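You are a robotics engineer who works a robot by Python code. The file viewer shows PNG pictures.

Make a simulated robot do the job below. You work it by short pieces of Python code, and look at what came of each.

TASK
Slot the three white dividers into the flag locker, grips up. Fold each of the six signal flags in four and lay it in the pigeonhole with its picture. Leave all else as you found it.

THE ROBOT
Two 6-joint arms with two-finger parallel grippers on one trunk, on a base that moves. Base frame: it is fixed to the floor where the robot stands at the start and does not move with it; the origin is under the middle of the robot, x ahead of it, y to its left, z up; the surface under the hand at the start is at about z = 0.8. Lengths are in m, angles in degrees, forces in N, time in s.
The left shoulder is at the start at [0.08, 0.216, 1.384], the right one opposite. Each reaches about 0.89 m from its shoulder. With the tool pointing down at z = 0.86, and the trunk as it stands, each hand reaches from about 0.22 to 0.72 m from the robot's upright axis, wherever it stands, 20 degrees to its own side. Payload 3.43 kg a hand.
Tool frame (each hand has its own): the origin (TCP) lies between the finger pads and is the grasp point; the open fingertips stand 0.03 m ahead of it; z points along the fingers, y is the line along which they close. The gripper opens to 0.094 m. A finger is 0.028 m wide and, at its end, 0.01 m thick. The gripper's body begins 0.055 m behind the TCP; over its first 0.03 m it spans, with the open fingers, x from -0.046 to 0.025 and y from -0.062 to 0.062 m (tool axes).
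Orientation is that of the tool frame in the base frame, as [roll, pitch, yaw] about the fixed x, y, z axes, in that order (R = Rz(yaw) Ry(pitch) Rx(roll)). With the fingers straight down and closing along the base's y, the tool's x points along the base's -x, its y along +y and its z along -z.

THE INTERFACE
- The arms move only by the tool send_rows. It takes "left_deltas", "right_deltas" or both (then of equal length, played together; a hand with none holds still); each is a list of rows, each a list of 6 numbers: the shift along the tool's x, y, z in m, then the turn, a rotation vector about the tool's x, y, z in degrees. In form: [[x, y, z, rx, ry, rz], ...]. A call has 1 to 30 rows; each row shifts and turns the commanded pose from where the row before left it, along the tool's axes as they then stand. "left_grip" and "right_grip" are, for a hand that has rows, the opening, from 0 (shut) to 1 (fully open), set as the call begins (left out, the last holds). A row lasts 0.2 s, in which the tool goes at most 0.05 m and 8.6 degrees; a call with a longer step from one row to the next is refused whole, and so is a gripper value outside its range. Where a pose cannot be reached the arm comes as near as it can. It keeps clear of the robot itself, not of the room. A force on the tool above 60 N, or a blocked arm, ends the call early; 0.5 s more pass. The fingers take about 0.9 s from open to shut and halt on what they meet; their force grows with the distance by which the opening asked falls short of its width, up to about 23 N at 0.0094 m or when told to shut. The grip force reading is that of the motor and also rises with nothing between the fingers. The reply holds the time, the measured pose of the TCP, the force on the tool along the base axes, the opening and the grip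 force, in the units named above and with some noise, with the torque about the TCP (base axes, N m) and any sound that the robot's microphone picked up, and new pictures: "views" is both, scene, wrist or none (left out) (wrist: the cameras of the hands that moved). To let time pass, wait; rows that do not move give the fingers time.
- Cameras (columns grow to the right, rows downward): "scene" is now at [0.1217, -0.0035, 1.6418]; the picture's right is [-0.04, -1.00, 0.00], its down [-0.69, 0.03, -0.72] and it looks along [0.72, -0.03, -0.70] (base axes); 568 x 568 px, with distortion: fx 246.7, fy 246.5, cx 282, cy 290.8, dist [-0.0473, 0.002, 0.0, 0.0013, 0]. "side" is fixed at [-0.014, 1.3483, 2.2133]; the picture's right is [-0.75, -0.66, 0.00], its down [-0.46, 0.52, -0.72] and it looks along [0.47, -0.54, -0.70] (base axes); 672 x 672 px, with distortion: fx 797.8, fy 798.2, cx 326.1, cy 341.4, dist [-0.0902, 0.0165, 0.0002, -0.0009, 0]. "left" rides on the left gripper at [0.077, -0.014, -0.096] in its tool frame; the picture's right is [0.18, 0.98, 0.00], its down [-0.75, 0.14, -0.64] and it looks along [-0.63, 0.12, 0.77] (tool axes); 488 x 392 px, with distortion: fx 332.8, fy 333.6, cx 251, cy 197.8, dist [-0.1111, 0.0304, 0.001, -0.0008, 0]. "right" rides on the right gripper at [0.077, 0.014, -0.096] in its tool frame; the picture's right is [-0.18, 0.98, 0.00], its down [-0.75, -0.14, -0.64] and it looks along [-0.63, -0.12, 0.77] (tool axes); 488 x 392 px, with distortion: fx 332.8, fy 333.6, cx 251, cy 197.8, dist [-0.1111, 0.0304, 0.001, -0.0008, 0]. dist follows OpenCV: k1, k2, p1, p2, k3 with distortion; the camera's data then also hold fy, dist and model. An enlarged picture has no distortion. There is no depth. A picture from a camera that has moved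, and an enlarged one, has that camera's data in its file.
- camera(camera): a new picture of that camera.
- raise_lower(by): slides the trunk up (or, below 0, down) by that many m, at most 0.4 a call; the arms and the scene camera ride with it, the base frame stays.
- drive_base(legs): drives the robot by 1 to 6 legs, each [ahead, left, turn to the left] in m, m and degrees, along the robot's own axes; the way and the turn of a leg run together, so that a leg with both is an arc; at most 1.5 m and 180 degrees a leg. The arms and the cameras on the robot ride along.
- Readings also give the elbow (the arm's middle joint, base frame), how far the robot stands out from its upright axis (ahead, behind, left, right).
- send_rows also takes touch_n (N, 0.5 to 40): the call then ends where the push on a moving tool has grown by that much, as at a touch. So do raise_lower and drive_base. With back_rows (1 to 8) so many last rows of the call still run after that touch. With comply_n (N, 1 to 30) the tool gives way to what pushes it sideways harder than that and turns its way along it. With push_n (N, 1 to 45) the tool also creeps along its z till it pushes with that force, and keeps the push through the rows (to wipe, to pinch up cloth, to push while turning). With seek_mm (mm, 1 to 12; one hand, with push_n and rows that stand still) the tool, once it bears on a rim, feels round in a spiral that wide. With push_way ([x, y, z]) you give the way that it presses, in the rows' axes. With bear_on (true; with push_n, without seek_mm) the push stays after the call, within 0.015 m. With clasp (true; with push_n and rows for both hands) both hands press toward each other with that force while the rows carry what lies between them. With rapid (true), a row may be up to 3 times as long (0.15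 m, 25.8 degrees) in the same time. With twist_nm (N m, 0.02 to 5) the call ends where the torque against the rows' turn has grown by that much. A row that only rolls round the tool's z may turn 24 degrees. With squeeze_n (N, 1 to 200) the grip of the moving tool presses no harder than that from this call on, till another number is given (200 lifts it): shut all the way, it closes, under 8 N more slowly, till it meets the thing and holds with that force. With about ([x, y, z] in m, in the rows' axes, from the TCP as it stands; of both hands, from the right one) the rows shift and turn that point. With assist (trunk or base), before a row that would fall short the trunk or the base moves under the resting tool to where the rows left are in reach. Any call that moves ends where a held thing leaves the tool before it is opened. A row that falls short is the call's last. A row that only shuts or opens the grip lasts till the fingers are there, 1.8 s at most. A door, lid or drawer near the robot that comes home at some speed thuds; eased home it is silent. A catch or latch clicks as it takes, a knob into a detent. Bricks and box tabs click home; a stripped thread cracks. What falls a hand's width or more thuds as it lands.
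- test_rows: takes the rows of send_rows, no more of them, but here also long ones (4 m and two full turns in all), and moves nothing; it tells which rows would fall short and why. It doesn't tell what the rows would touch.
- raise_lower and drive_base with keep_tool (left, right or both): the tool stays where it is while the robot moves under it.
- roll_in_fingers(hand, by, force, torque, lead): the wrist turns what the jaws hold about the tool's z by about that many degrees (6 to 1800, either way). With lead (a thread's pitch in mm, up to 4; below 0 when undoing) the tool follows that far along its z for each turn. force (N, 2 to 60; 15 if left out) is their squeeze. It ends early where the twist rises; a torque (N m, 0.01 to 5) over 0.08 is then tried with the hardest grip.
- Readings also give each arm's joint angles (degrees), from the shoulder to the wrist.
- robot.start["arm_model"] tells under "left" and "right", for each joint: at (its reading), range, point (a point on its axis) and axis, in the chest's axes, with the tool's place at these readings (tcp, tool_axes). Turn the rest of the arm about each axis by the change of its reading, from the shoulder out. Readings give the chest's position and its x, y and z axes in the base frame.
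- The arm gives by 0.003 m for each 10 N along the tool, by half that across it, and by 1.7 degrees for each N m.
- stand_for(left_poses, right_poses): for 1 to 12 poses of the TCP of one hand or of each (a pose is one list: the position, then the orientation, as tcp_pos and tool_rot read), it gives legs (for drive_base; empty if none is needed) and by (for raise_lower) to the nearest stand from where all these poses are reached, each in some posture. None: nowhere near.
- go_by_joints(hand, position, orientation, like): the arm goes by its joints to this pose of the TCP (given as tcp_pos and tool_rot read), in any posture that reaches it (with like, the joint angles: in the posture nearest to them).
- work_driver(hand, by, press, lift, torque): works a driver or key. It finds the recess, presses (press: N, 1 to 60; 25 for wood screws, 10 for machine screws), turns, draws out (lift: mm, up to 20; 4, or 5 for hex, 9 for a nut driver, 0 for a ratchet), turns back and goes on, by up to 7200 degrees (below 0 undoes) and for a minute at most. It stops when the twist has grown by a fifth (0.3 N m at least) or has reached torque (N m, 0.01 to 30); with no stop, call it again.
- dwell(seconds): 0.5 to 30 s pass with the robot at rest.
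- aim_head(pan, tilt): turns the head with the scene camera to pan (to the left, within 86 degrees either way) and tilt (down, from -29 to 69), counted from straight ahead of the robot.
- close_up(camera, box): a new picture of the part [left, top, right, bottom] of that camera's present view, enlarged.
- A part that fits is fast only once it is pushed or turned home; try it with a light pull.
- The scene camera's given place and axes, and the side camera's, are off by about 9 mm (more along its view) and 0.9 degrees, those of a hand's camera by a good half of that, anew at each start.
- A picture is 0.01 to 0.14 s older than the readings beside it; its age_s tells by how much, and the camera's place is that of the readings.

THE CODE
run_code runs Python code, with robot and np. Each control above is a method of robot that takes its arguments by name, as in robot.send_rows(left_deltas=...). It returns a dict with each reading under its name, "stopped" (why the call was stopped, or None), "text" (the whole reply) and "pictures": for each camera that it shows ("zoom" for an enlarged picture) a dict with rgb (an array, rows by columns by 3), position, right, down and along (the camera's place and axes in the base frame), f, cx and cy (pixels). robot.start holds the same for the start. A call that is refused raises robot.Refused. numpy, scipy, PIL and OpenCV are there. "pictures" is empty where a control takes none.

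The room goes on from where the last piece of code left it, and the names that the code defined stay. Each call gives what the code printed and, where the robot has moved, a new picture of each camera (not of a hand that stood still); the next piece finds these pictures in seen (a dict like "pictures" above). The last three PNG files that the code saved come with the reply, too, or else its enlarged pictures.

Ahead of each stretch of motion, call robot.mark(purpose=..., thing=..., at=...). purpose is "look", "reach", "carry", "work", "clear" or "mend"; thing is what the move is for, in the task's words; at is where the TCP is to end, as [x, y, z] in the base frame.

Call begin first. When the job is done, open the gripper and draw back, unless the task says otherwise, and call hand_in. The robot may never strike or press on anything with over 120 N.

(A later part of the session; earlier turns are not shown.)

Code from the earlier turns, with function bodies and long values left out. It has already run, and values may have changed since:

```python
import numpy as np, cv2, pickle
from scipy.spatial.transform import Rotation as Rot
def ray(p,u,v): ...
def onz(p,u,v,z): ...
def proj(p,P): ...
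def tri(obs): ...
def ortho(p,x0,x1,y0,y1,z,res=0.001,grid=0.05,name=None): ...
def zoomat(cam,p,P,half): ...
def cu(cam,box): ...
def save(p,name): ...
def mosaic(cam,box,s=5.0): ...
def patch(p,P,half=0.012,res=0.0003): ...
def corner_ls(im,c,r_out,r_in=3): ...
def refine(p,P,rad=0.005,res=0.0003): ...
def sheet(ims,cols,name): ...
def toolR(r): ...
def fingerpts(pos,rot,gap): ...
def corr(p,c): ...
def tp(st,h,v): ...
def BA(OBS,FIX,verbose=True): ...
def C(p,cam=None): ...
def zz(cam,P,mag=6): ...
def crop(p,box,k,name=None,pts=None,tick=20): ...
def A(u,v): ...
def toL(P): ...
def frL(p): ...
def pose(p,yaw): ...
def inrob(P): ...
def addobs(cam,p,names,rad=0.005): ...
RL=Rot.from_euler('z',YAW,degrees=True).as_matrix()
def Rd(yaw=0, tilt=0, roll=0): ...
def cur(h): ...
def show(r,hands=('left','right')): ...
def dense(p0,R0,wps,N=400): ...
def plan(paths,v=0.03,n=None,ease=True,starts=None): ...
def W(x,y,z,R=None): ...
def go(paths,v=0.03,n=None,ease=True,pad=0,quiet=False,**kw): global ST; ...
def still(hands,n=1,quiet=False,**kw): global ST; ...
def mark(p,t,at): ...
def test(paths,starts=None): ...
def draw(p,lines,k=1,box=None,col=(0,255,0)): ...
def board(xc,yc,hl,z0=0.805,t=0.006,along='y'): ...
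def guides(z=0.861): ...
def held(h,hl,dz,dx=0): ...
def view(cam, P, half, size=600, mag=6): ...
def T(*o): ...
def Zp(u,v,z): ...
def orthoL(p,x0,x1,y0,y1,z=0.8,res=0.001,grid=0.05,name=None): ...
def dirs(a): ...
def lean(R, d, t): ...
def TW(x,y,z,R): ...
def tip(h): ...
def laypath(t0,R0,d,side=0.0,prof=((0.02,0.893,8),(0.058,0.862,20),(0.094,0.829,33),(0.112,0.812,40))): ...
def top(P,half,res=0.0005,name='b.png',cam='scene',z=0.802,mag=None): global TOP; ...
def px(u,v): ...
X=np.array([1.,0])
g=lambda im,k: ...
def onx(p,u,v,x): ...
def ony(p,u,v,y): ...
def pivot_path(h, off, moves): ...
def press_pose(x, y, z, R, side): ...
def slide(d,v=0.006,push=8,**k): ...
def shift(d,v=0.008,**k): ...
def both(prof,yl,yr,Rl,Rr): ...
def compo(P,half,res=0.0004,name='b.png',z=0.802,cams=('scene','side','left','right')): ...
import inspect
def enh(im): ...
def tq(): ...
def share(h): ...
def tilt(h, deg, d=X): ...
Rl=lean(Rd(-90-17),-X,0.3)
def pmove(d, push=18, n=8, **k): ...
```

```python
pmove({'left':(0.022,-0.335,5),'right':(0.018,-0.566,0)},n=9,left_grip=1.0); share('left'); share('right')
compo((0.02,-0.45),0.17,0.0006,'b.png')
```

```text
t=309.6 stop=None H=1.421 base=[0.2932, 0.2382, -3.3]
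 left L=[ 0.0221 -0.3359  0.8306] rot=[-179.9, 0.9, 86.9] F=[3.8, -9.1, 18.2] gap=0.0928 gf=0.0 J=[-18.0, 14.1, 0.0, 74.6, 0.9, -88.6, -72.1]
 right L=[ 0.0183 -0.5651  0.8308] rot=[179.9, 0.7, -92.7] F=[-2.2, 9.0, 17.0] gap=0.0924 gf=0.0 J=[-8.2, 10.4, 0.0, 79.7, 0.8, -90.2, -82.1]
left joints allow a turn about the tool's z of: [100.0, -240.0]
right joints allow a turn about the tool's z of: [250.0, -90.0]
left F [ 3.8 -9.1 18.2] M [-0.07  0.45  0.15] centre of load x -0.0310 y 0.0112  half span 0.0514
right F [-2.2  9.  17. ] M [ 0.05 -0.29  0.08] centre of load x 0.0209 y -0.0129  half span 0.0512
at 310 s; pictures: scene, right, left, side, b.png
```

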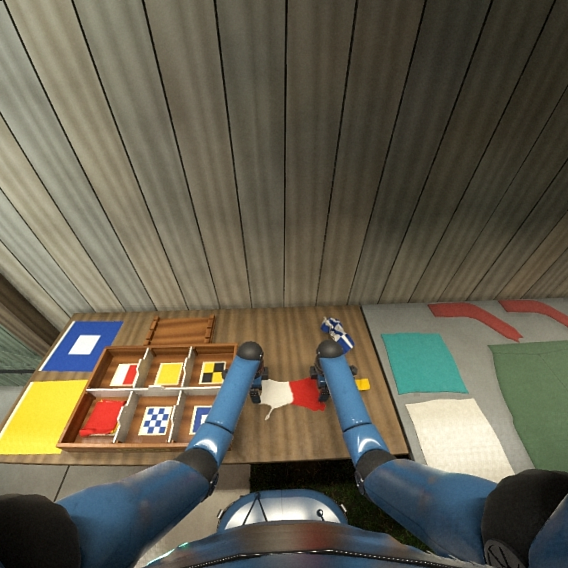

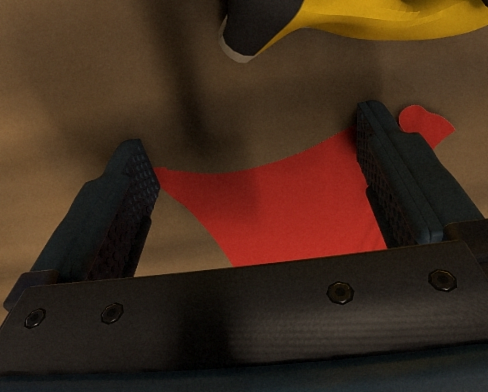

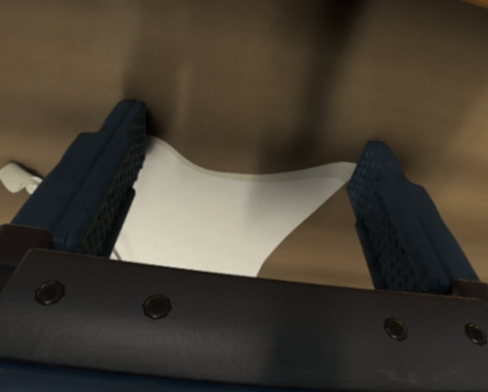

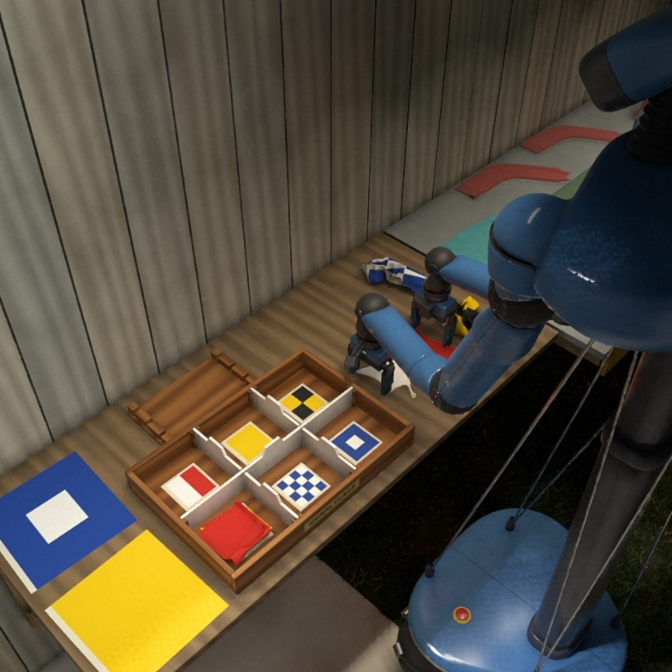

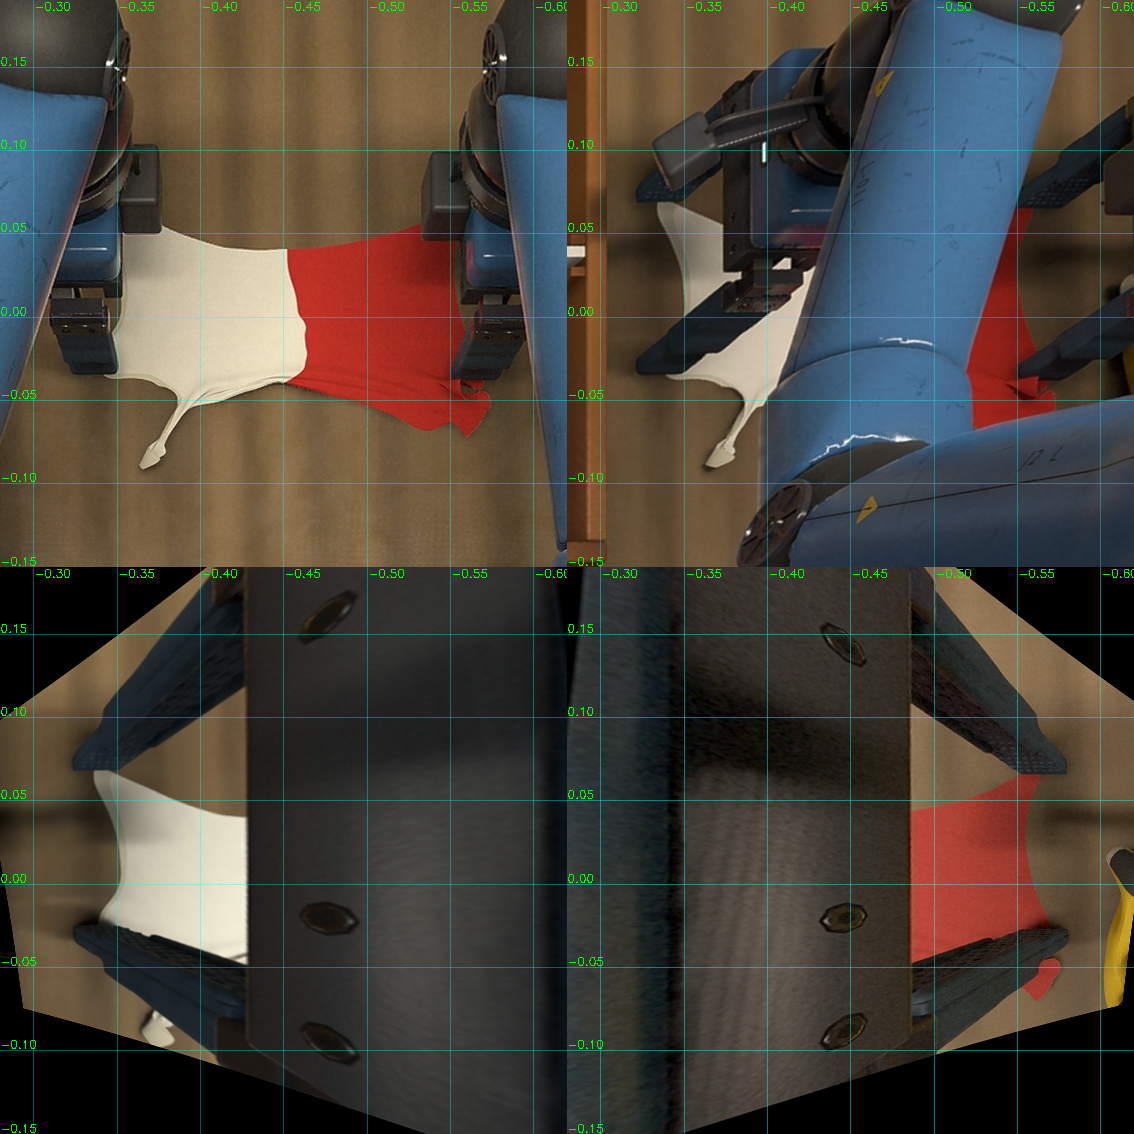

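```python
ST=robot.send_rows(left_deltas=[tilt('left',-0.5)]+[[0.]*6]*2,right_deltas=[tilt('right',0.1)]+[[0.]*6]*2,push_n=22); share('left'); share('right')
slide({'left':(0.0,0.010),'right':(0.0,-0.008)},push=22,n=7); share('left'); share('right')
compo((0.02,-0.45),0.17,0.0006,'b.png')
```

```text
left F [ 4.8 -8.2 22. ] M [-0.12  0.37  0.11] centre of load x -0.0234 y 0.0057  half span 0.0513
right F [-1.6  8.3 23.2] M [ 0.05 -0.11  0.04] centre of load x 0.0068 y -0.0086  half span 0.0512
t=312.2 stop=None H=1.421 base=[0.2932, 0.2382, -3.3]
 left L=[ 0.0209 -0.3278  0.8304] rot=[-179.9, 1.3, 87.1] F=[-0.2, -12.7, 22.3] gap=0.0928 gf=0.0 J=[-16.9, 13.5, 0.0, 75.3, 1.3, -88.8, -73.1]
 right L=[ 0.0183 -0.572   0.8307] rot=[179.9, 1.0, -93.2] F=[-0.8, 11.8, 21.1] gap=0.0924 gf=0.0 J=[-7.1, 10.3, 0.0, 79.7, 1.0, -90.2, -82.7]
left joints allow a turn about the tool's z of: [90.0, -240.0]
right joints allow a turn about the tool's z of: [250.0, -90.0]
left F [ -0.2 -12.7  22.3] M [-0.24  0.15  0.15] centre of load x -0.0065 y 0.0063  half span 0.0514
right F [-0.8 11.8 21.1] M [ 0.41 -0.11 -0.12] centre of load x 0.0064 y 0.0027  half span 0.0512
at 312 s; pictures: scene, right, left, side, b.png
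```

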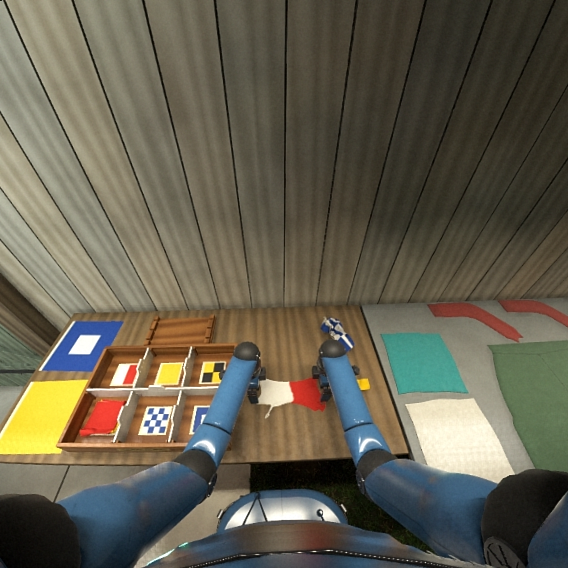

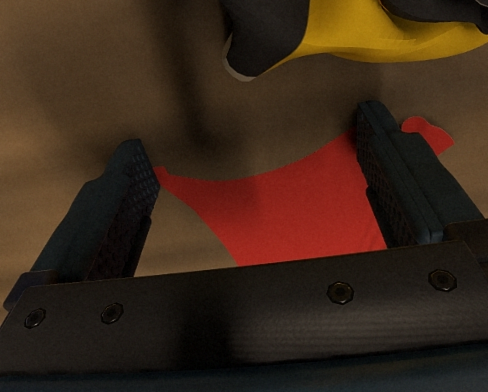

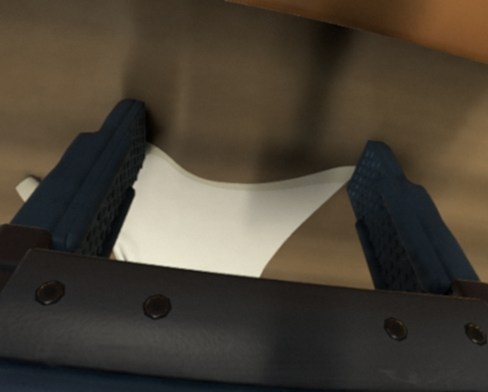

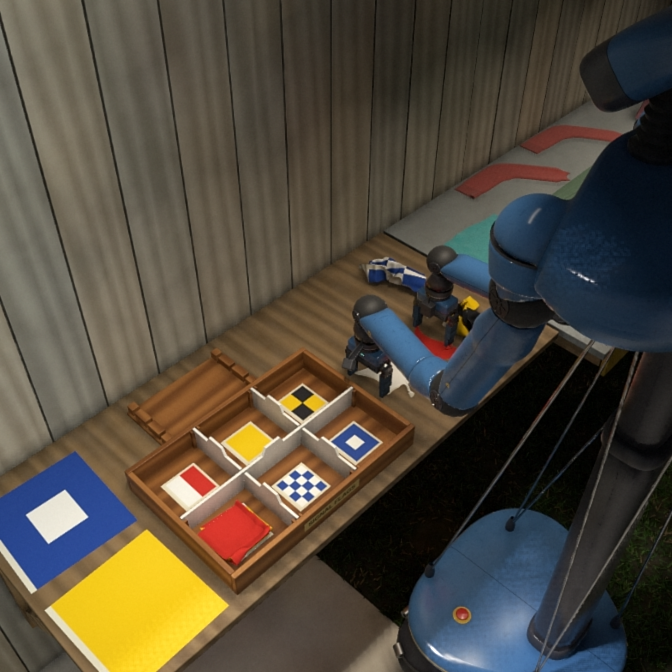

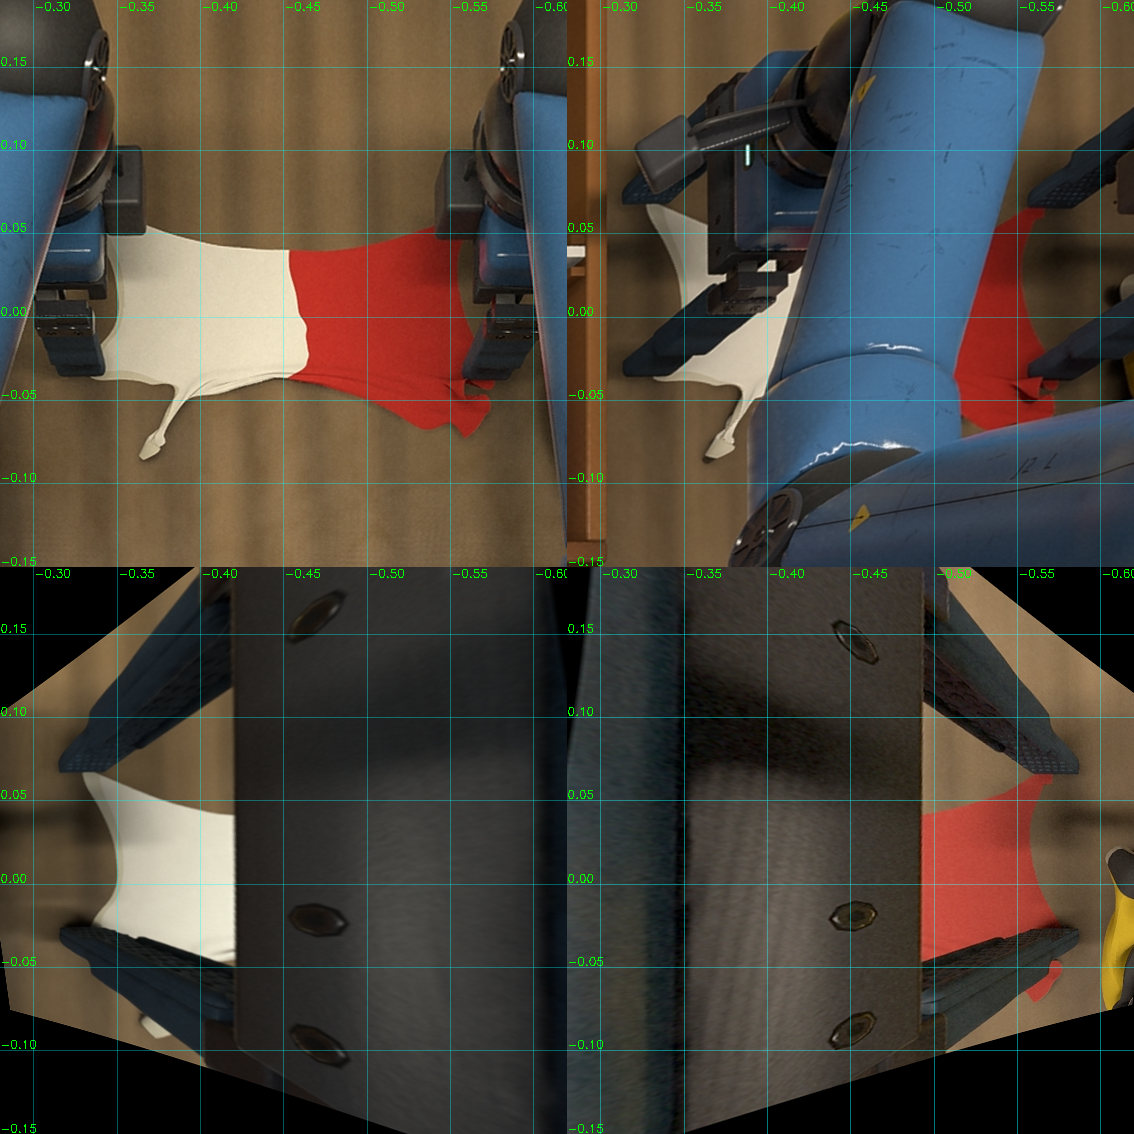

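```python
z0=top((0.01,-0.45),0.14,0.0005,None); im0=orthoL(z0,-0.13,0.15,-0.59,-0.31,0.802,0.0005,0.05)
ST=robot.dwell(seconds=12); show(ST)
z1=top((0.01,-0.45),0.14,0.0005,None); im1=orthoL(z1,-0.13,0.15,-0.59,-0.31,0.802,0.0005,0.05)
a=view('scene',frL([-0.035,-0.43,0.802]),0.05,560); b=view('scene',frL([-0.035,-0.52,0.802]),0.05,560)
sheet([im0,im1,a['rgb'],b['rgb']],2,'b.png')
```

```text
t=324.2 stop=None H=1.421 base=[0.2932, 0.2382, -3.3]
 left L=[ 0.0209 -0.3278  0.8304] rot=[-179.9, 1.3, 87.0] F=[-0.2, -12.8, 22.2] gap=0.0928 gf=0.1 J=[-16.9, 13.5, 0.0, 75.3, 1.3, -88.7, -73.1]
 right L=[ 0.0183 -0.5721  0.8307] rot=[179.9, 0.9, -93.2] F=[-0.2, 11.7, 21.0] gap=0.0926 gf=0.0 J=[-7.1, 10.3, 0.0, 79.7, 1.0, -90.2, -82.7]
left_mean force: [-0.13, -12.76, 22.14]
right_mean force: [-0.27, 11.65, 20.94]
at 324 s; pictures: scene, side, b.png
```

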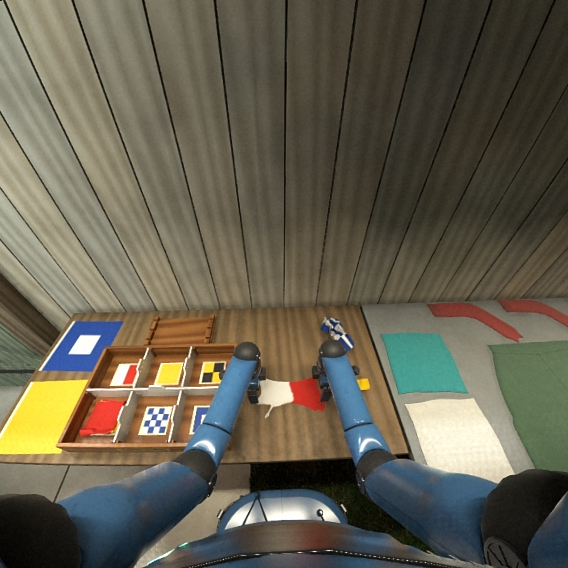

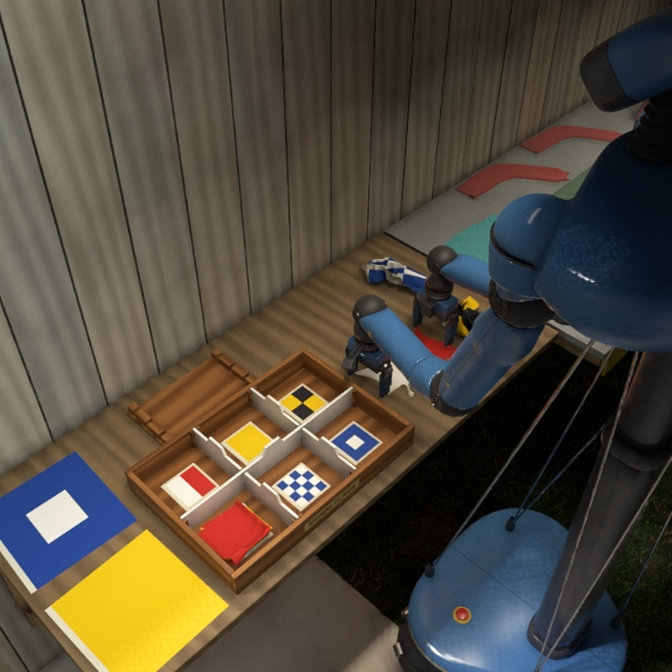

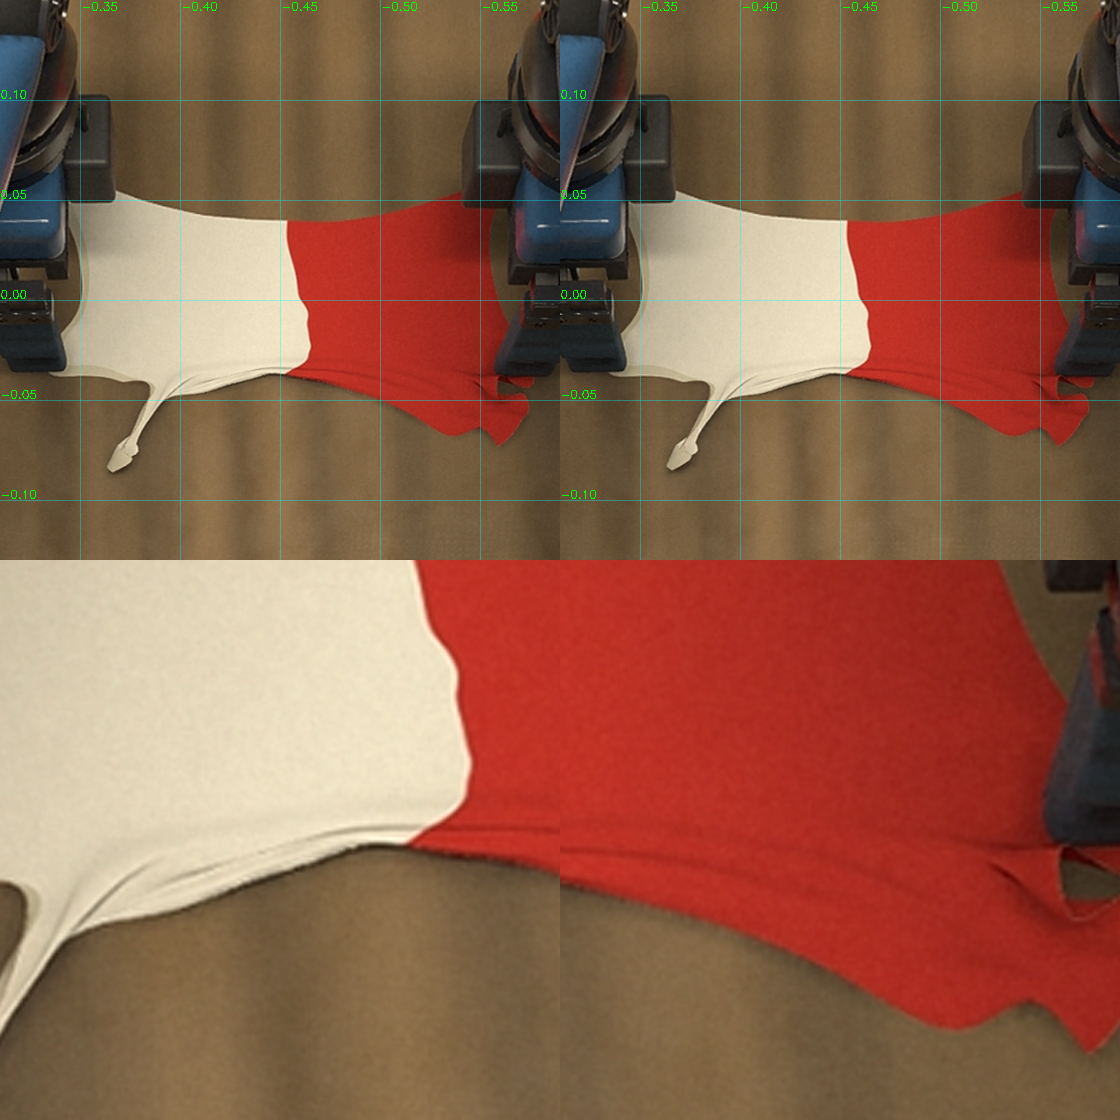

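```python
mark('mend','H flag: spread it flat again',[0.02,-0.328,0.875])
go({'left':[W(0.021,-0.329,0.845,None),W(0.021,-0.329,0.875,None)],'right':[W(0.018,-0.571,0.845,None),W(0.018,-0.571,0.875,None)]},v=0.012,pad=1)
compo((0.02,-0.45),0.17,0.0006,'b.png')
```

```text
t=326.5 stop=None H=1.421 base=[0.2932, 0.2382, -3.3]
 left L=[ 0.0183 -0.3242  0.8633] rot=[-179.3, 0.1, 86.9] F=[0.6, 1.1, -1.4] gap=0.0936 gf=0.1 J=[-17.1, 12.5, 0.0, 83.0, 0.3, -96.1, -72.9]
 right L=[ 0.0163 -0.5754  0.8647] rot=[179.4, -0.1, -93.3] F=[0.2, 1.1, 0.2] gap=0.0936 gf=0.1 J=[-7.3, 9.4, 0.0, 87.3, 0.0, -97.3, -82.4]
left joints allow a turn about the tool's z of: [100.0, -240.0]
right joints allow a turn about the tool's z of: [250.0, -90.0]
at 326 s; pictures: scene, right, left, side, b.png
```

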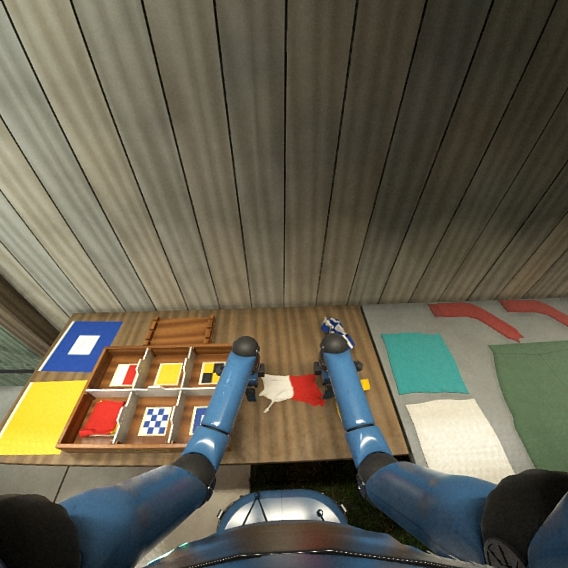

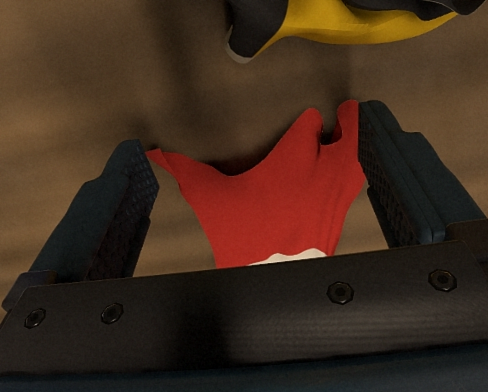

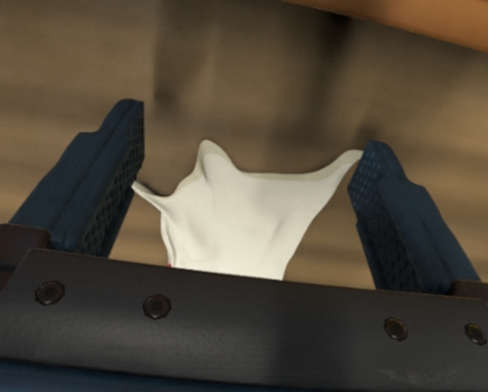

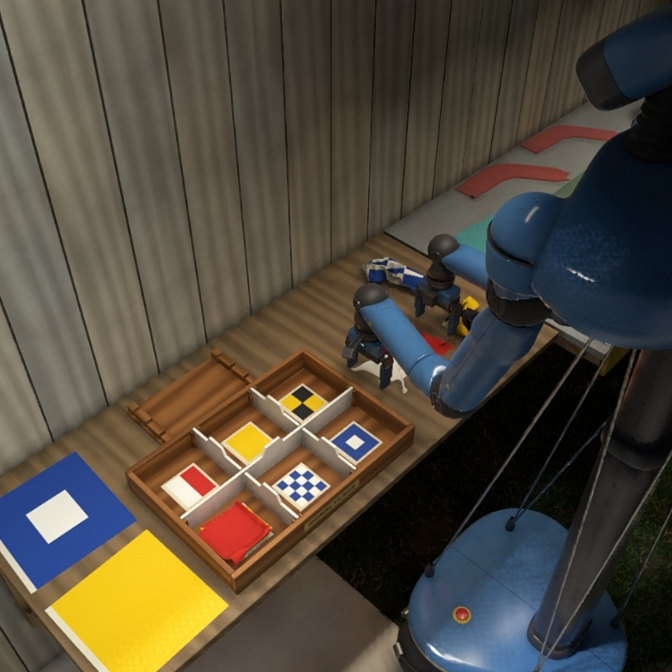

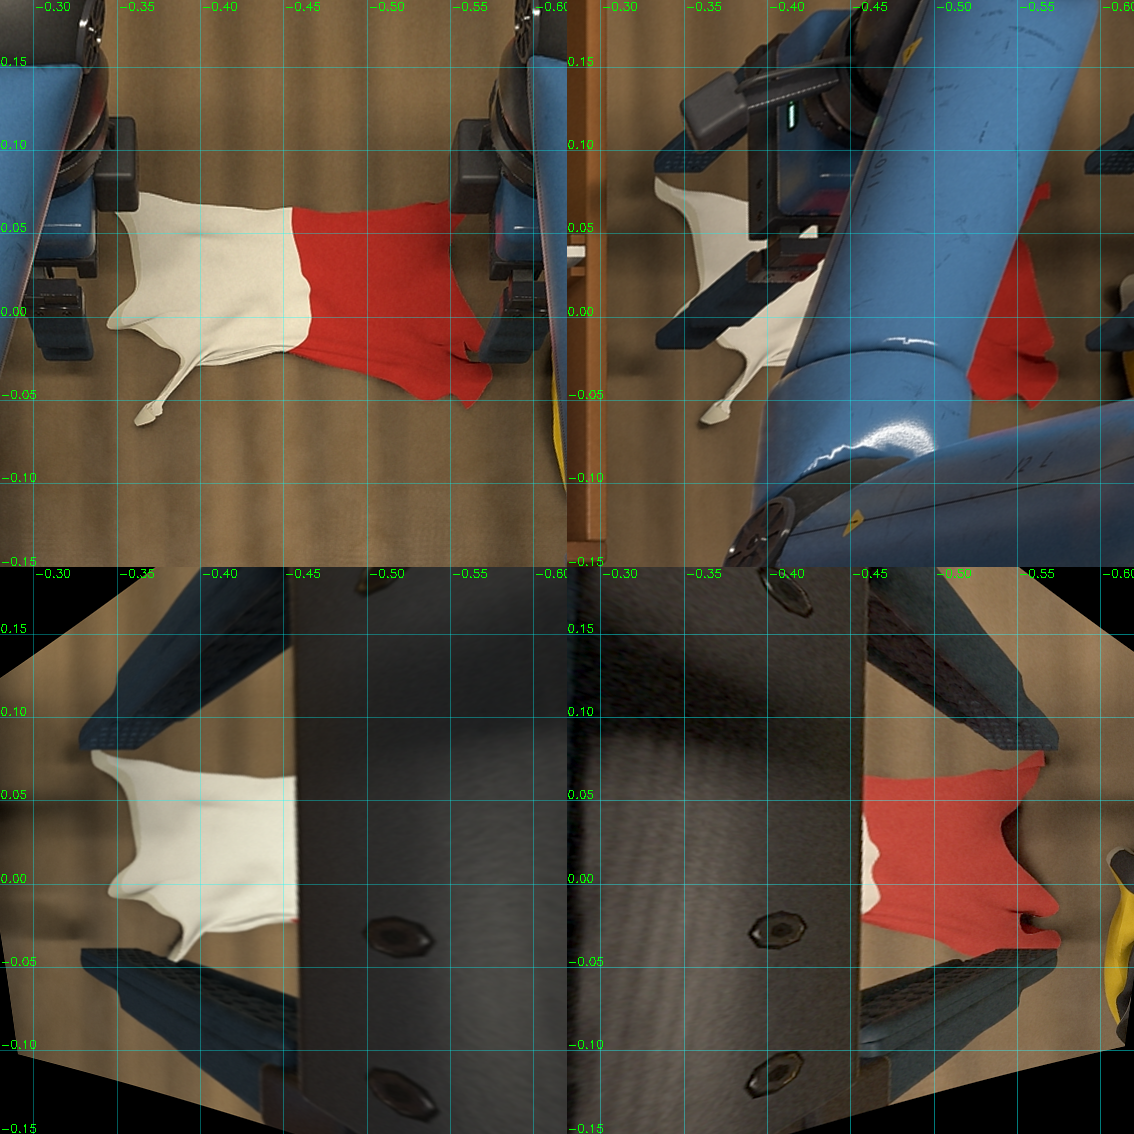

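```python
def spec(cam,P,half,res,z=0.802,mag=6):
    q=C(zz(cam,frL([P[0],P[1],z]),mag),cam)
    n=int(2*half/res); xs=P[0]+half-(np.arange(n)+.5)*res; ys=P[1]+half-(np.arange(n)+.5)*res
    XX,YY=np.meshgrid(xs,ys,indexing='ij'); pts=np.array([frL([0,0,z])])+np.stack([XX.ravel(),YY.ravel(),0*XX.ravel()],1)@RL.T
    uv=proj(q,pts).reshape(n,n,2).astype(np.float32)
    im=cv2.remap(q['rgb'],uv[...,0],uv[...,1],cv2.INTER_CUBIC).astype(np.float32).sum(2)
    hp=im/np.maximum(cv2.GaussianBlur(im,(0,0),n/20),1)-1; w=np.outer(np.hanning(n),np.hanning(n))
    S=np.abs(np.fft.fftshift(np.fft.fft2(hp*w))); S=cv2.GaussianBlur(S,(0,0),0.8)
    a=np.clip(128+hp/hp.std()*45,0,255).astype(np.uint8); b=np.clip(S/np.percentile(S,99.8)*255,0,255).astype(np.uint8)
    return [cv2.cvtColor(cv2.resize(x,(380,380),interpolation=cv2.INTER_AREA),cv2.COLOR_GRAY2RGB) for x in (a,b)]
ims=spec('side',(-0.06,0.415),0.04,0.0004)+spec('side',(0.23,0.415),0.03,0.0004)+spec('left',(0.03,-0.40),0.014,0.00012)+spec('right',(0.03,-0.50),0.014,0.00012)+spec('scene',(0.025,-0.41),0.03,0.0005)+spec('scene',(-0.06,0.415),0.04,0.0005)
sheet(ims,4,'b.png')
a=view('left',frL([-0.01,-0.375,0.802]),0.025,600); b=view('right',frL([-0.02,-0.53,0.802]),0.025,600)
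c=view('left',frL([0.06,-0.355,0.802]),0.025,600); d=view('right',frL([-0.02,-0.48,0.802]),0.025,600)
sheet([a['rgb'],g(b['rgb'],0.7),c['rgb'],g(d['rgb'],0.7)],2,'a.png')
```

```text
at 326 s; pictures: b.png, a.png
```

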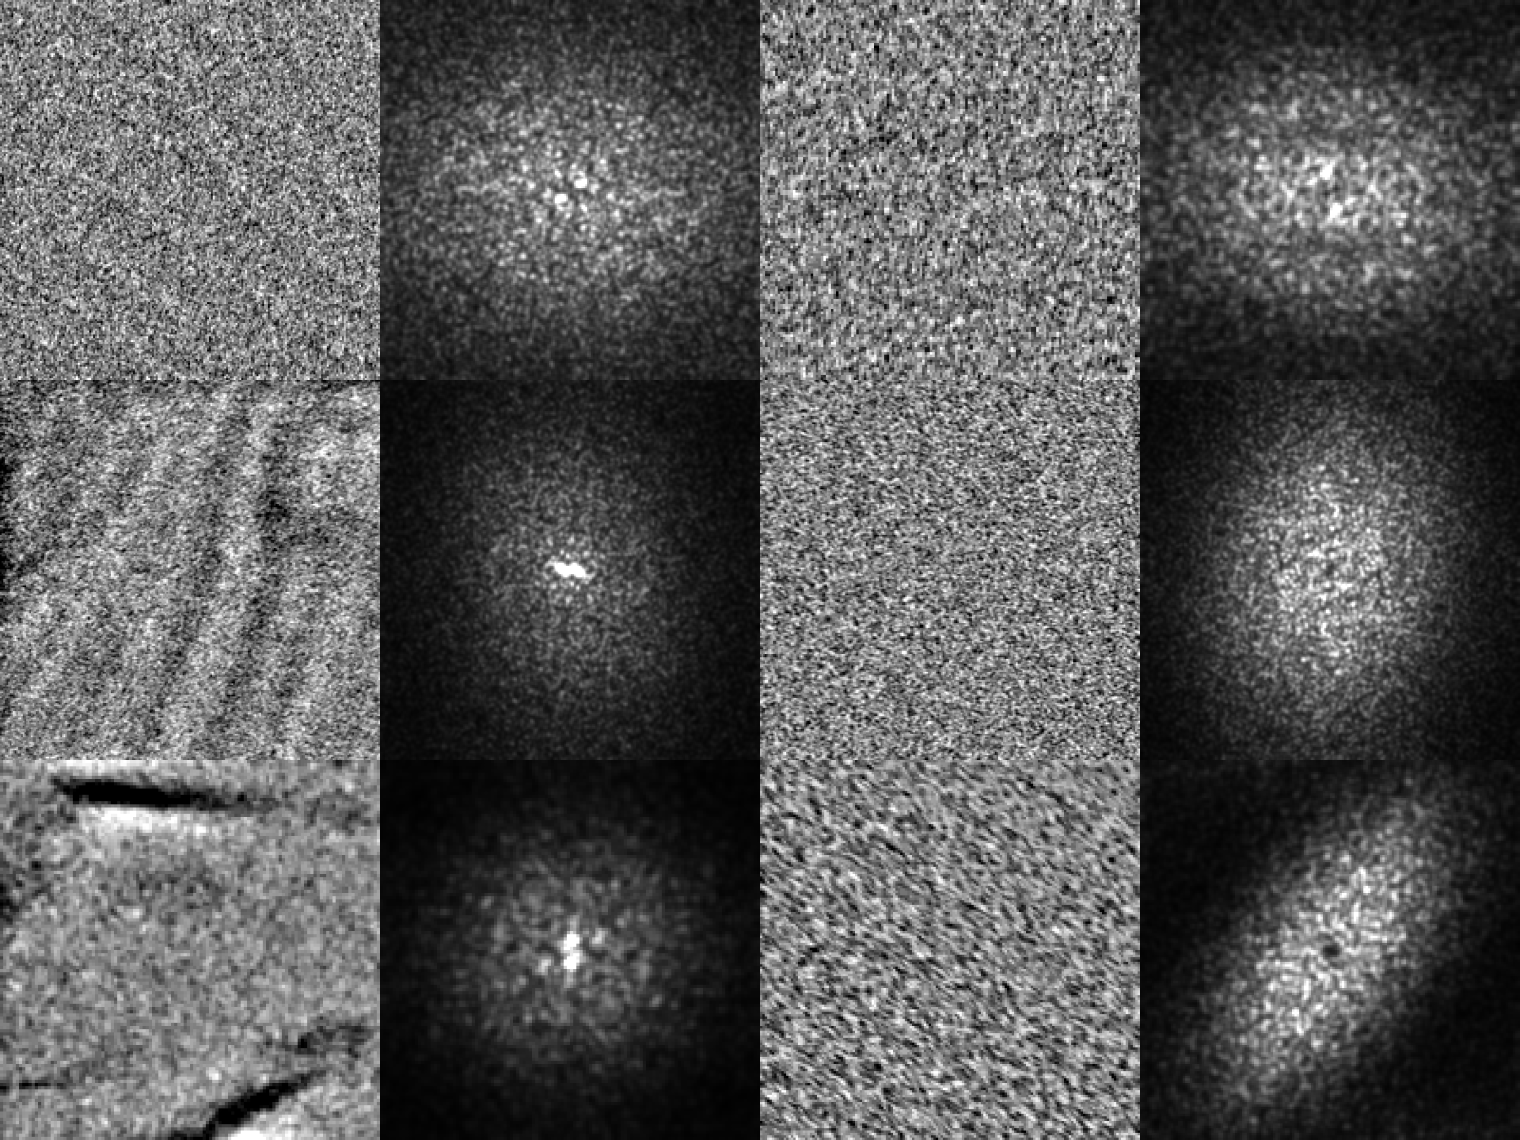

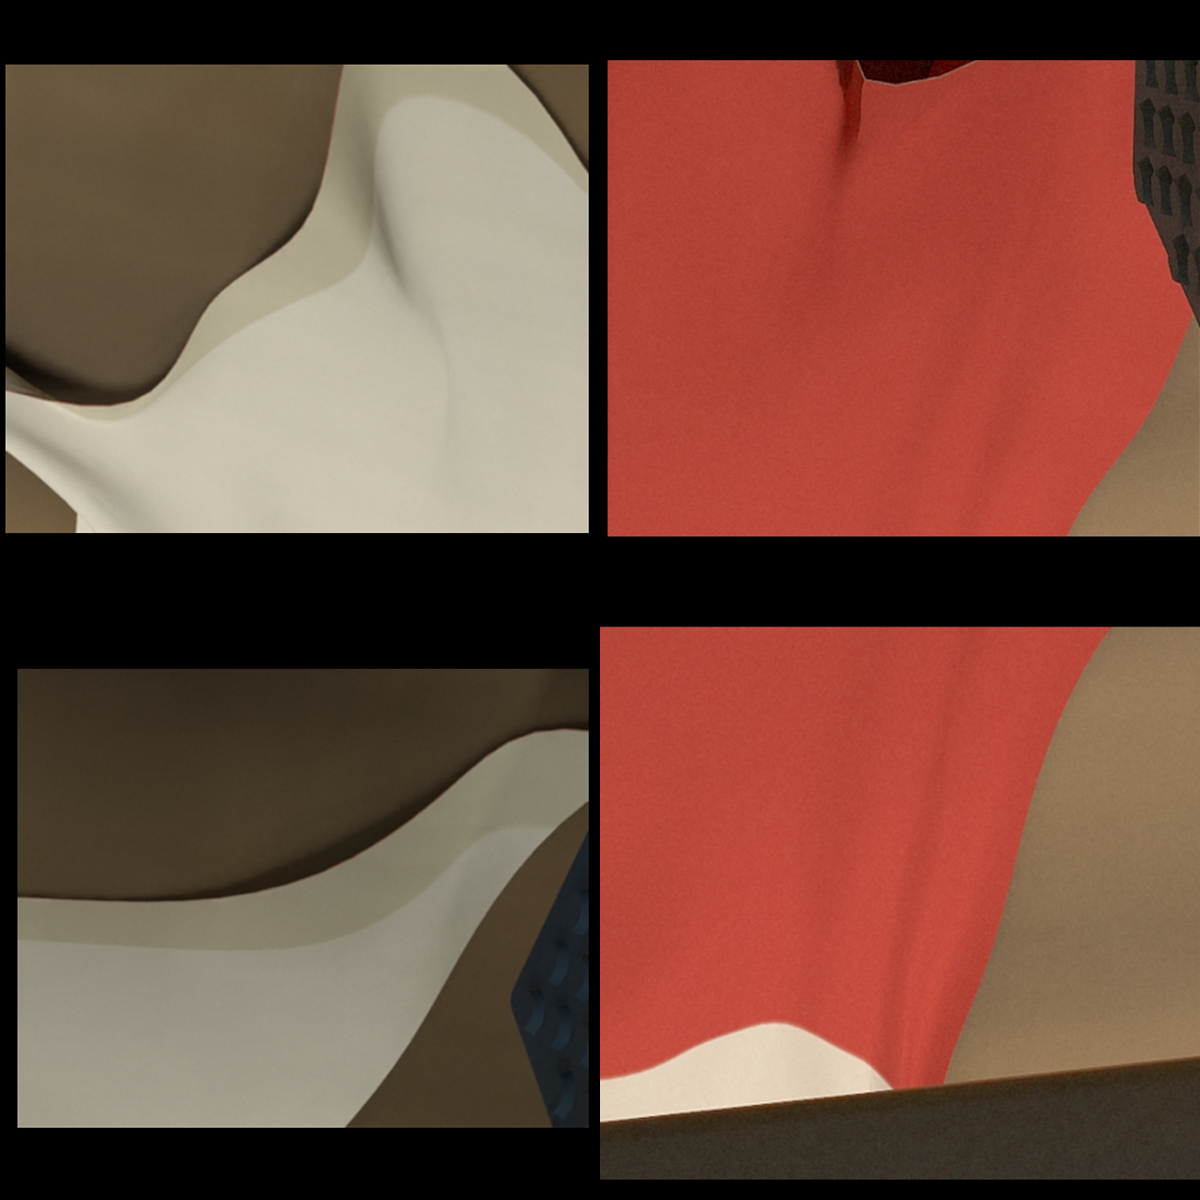

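```python
a=view('scene',frL([-0.02,-0.67,0.81]),0.12,600)
b=view('side',frL([-0.02,-0.67,0.81]),0.12,600)
c=view('scene',frL([0.24,-0.66,0.81]),0.13,600)
d=view('side',frL([0.24,-0.66,0.81]),0.13,600)
sheet([a['rgb'],b['rgb'],c['rgb'],d['rgb']],2,'b.png')
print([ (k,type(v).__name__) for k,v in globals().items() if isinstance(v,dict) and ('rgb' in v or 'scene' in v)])
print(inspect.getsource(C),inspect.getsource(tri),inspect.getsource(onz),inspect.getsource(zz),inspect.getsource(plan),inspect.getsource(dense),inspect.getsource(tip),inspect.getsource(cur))
```

```text
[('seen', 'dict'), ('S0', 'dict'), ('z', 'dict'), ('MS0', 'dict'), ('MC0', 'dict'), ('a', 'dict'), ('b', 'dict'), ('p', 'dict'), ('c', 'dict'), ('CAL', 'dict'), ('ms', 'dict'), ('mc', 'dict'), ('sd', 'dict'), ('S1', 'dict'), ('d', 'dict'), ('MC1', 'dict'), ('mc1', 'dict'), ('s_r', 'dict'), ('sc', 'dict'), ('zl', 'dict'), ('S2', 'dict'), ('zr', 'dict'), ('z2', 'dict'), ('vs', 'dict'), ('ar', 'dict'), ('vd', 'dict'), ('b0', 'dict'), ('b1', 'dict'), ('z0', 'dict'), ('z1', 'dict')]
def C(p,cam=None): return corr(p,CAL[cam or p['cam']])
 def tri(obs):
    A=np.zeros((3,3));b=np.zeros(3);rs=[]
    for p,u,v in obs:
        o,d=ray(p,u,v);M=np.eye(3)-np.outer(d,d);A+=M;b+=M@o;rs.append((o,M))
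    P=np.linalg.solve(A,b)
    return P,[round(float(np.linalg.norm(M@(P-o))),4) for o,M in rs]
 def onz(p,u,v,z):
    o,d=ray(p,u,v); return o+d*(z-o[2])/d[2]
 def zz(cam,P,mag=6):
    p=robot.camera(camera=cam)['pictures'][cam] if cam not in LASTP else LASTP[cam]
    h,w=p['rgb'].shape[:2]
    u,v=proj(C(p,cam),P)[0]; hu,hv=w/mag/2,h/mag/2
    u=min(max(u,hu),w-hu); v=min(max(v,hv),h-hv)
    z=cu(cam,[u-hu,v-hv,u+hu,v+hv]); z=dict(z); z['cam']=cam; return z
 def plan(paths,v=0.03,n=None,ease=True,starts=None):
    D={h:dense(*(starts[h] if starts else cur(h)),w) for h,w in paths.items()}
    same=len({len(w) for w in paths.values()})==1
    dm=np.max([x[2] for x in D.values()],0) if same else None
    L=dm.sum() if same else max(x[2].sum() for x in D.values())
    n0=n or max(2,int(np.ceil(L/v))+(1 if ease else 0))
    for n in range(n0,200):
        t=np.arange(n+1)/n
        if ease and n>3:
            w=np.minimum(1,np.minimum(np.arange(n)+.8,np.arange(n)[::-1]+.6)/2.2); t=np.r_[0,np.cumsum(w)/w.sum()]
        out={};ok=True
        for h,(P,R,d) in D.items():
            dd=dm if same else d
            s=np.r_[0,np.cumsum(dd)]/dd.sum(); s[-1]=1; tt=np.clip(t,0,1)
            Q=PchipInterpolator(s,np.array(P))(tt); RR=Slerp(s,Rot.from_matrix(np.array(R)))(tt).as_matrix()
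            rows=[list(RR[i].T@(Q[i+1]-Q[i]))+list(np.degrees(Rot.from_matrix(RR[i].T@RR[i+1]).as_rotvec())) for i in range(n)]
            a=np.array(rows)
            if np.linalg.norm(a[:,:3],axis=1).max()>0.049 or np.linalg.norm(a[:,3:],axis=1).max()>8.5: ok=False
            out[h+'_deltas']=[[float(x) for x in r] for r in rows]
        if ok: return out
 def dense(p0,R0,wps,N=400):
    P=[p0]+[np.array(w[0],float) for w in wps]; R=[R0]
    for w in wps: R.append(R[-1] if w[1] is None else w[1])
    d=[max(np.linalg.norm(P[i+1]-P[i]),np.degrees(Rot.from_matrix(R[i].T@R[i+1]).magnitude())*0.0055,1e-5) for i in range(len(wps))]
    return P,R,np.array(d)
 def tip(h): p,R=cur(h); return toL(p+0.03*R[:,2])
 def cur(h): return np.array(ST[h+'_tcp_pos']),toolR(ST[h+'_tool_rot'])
at 326 s; pictures: b.png
```

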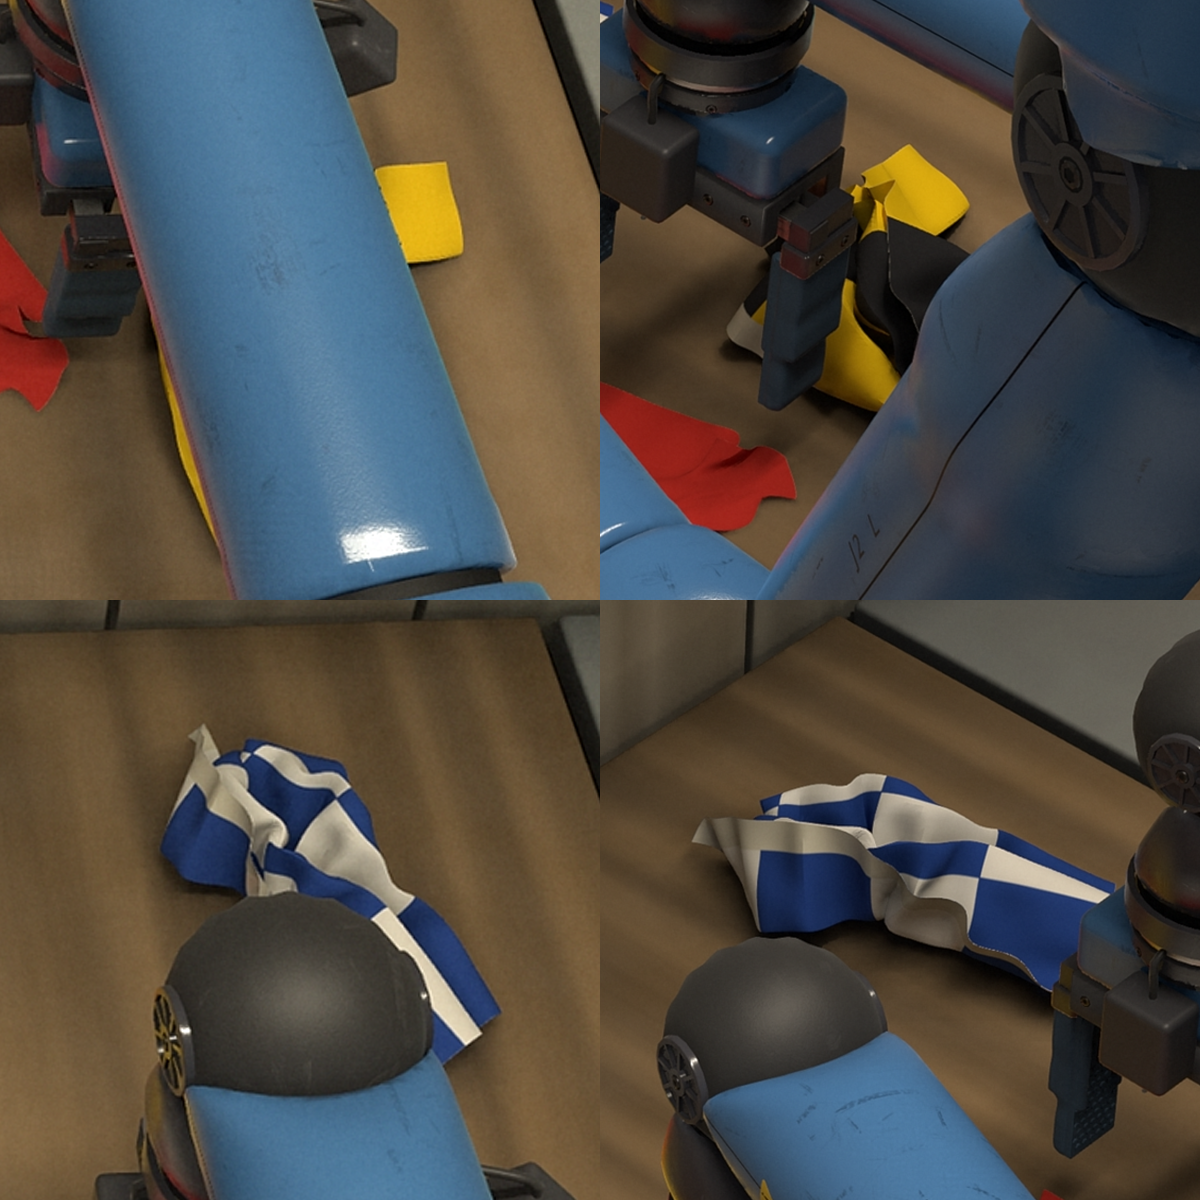

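```python
for uv1,uv2 in [((188,135),(93,241)),((203,124),(106,220)),((192,190),(162,251)),((340,198),(285,192)),((247,140),(160,200))]:
    P,e=tri([(c,*uv1),(d,*uv2)]); print(toL(P),e)
a=view('scene',frL([0.31,-0.60,0.84]),0.045,600)
b=view('side',frL([0.31,-0.60,0.84]),0.06,600)
sheet([a['rgb'],b['rgb']],2,'b.png')
print(toL(ST['chest position']), ST['chest axes'])
print(robot.start['arm_model']['left'])
```

```text
[ 0.3308 -0.6256  0.812 ] [0.0004, 0.0004]
[ 0.3284 -0.6309  0.8222] [0.0006, 0.0006]
[ 0.2812 -0.6161  0.8381] [0.0011, 0.0011]
[ 0.2666 -0.6772  0.8455] [0.0006, 0.0006]
[ 0.3103 -0.6461  0.8338] [0.0003, 0.0003]
[-0.4739 -0.4128  1.4208] [[0.9986, -0.0526, 0.0001], [0.0526, 0.9986, 0.0], [-0.0001, 0.0, 1.0]]
{'at': [-2.37, 27.74, 0.0, 82.77, -0.01, -110.59, 2.36], 'range': [[-107.0, 107.0], [-66.0, 124.0], [0.0, 0.0], [2.0, 147.0], [-164.0, 164.0], [-115.0, 115.0], [-172.0, 172.0]], 'point': [[0.0796, 0.2157, 0.1021], [0.0796, 0.2157, 0.0002], [0.1302, 0.2136, -0.096], [0.281, 0.2073, -0.3033], [0.389, 0.2028, -0.3023], [0.5911, 0.1945, -0.2266], [0.591, 0.1945, -0.2966]], 'axis': [[-0.0003, 0.0, 1.0], [-0.0414, -0.9991, 0.0], [0.0, 0.0, 0.0], [-0.0414, -0.9991, 0.0], [-0.9357, 0.0388, -0.3507], [-0.0414, -0.9991, -0.0001], [0.001, -0.0001, 1.0]], 'slides': [False, False, False, False, False, False, False], 'tcp': [0.5909, 0.1945, -0.4316], 'tool_axes': [[-1.0, 0.0002, 0.001], [0.0002, 1.0, 0.0001], [-0.001, 0.0001, -1.0]]}
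at 326 s; pictures: b.png
```

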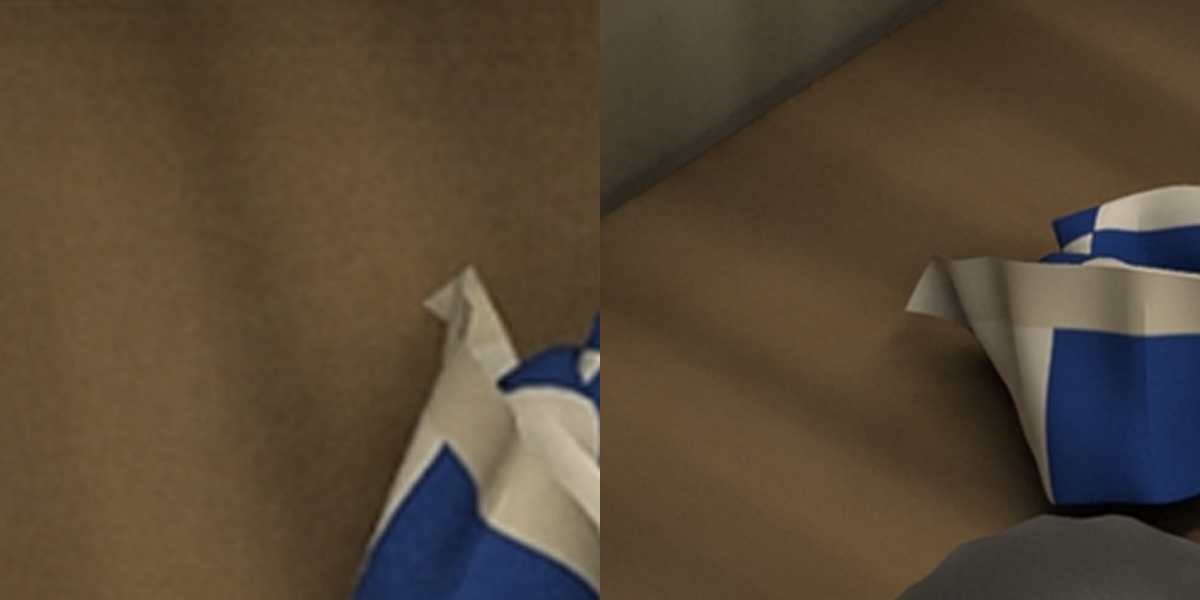

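```python
p=robot.camera(camera='side')['pictures']['side']
z=C(cu('side',[372,300,672,600]),'side'); im=g(z['rgb'],0.5).copy()
for x in np.arange(-0.6,0.01,0.1):
    for y in np.arange(-1.0,-0.09,0.1):
        u,v=proj(z,frL([x,y,0.0]))[0]; cv2.circle(im,(int(u),int(v)),2,(0,255,255),-1)
        if abs(x+0.2)<1e-6 or abs(y+0.8)<1e-6: cv2.putText(im,'%.1f,%.1f'%(x,y),(int(u),int(v)),0,0.35,(0,255,255),1)
save(im,'a.png')
z=C(cu('scene',[184,368,484,568]),'scene'); im=g(z['rgb'],0.45).copy()
for x in np.arange(-0.4,0.11,0.1):
    for y in np.arange(-1.2,-0.09,0.1):
        u,v=proj(z,frL([x,y,0.0]))[0]; cv2.circle(im,(int(u),int(v)),2,(0,255,255),-1)
        if abs(x+0.1)<1e-6 or abs(y+0.8)<1e-6: cv2.putText(im,'%.1f,%.1f'%(x,y),(int(u),int(v)),0,0.35,(0,255,255),1)
save(im,'b.png')
def pose6(w): return [float(x) for x in list(w[0])+list(Rot.from_matrix(w[1]).as_euler('xyz',degrees=True))]
wl=TW(0.333,-0.628,0.803,lean(Rd(0),(1,-0.5),12)); wr=TW(0.145,-0.69,0.803,Rd(25))
print(robot.stand_for(left_poses=[pose6(wl)],right_poses=[pose6(wr)]))
```

```text
{'stopped': None, 'text': 'legs: [[0.15, -0.225, 0.0]]\nby: -0.1', 'legs': [[0.15, -0.225, 0.0]], 'by': -0.1, 'pictures': {}}
at 326 s; pictures: scene, side, a.png, b.png
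```

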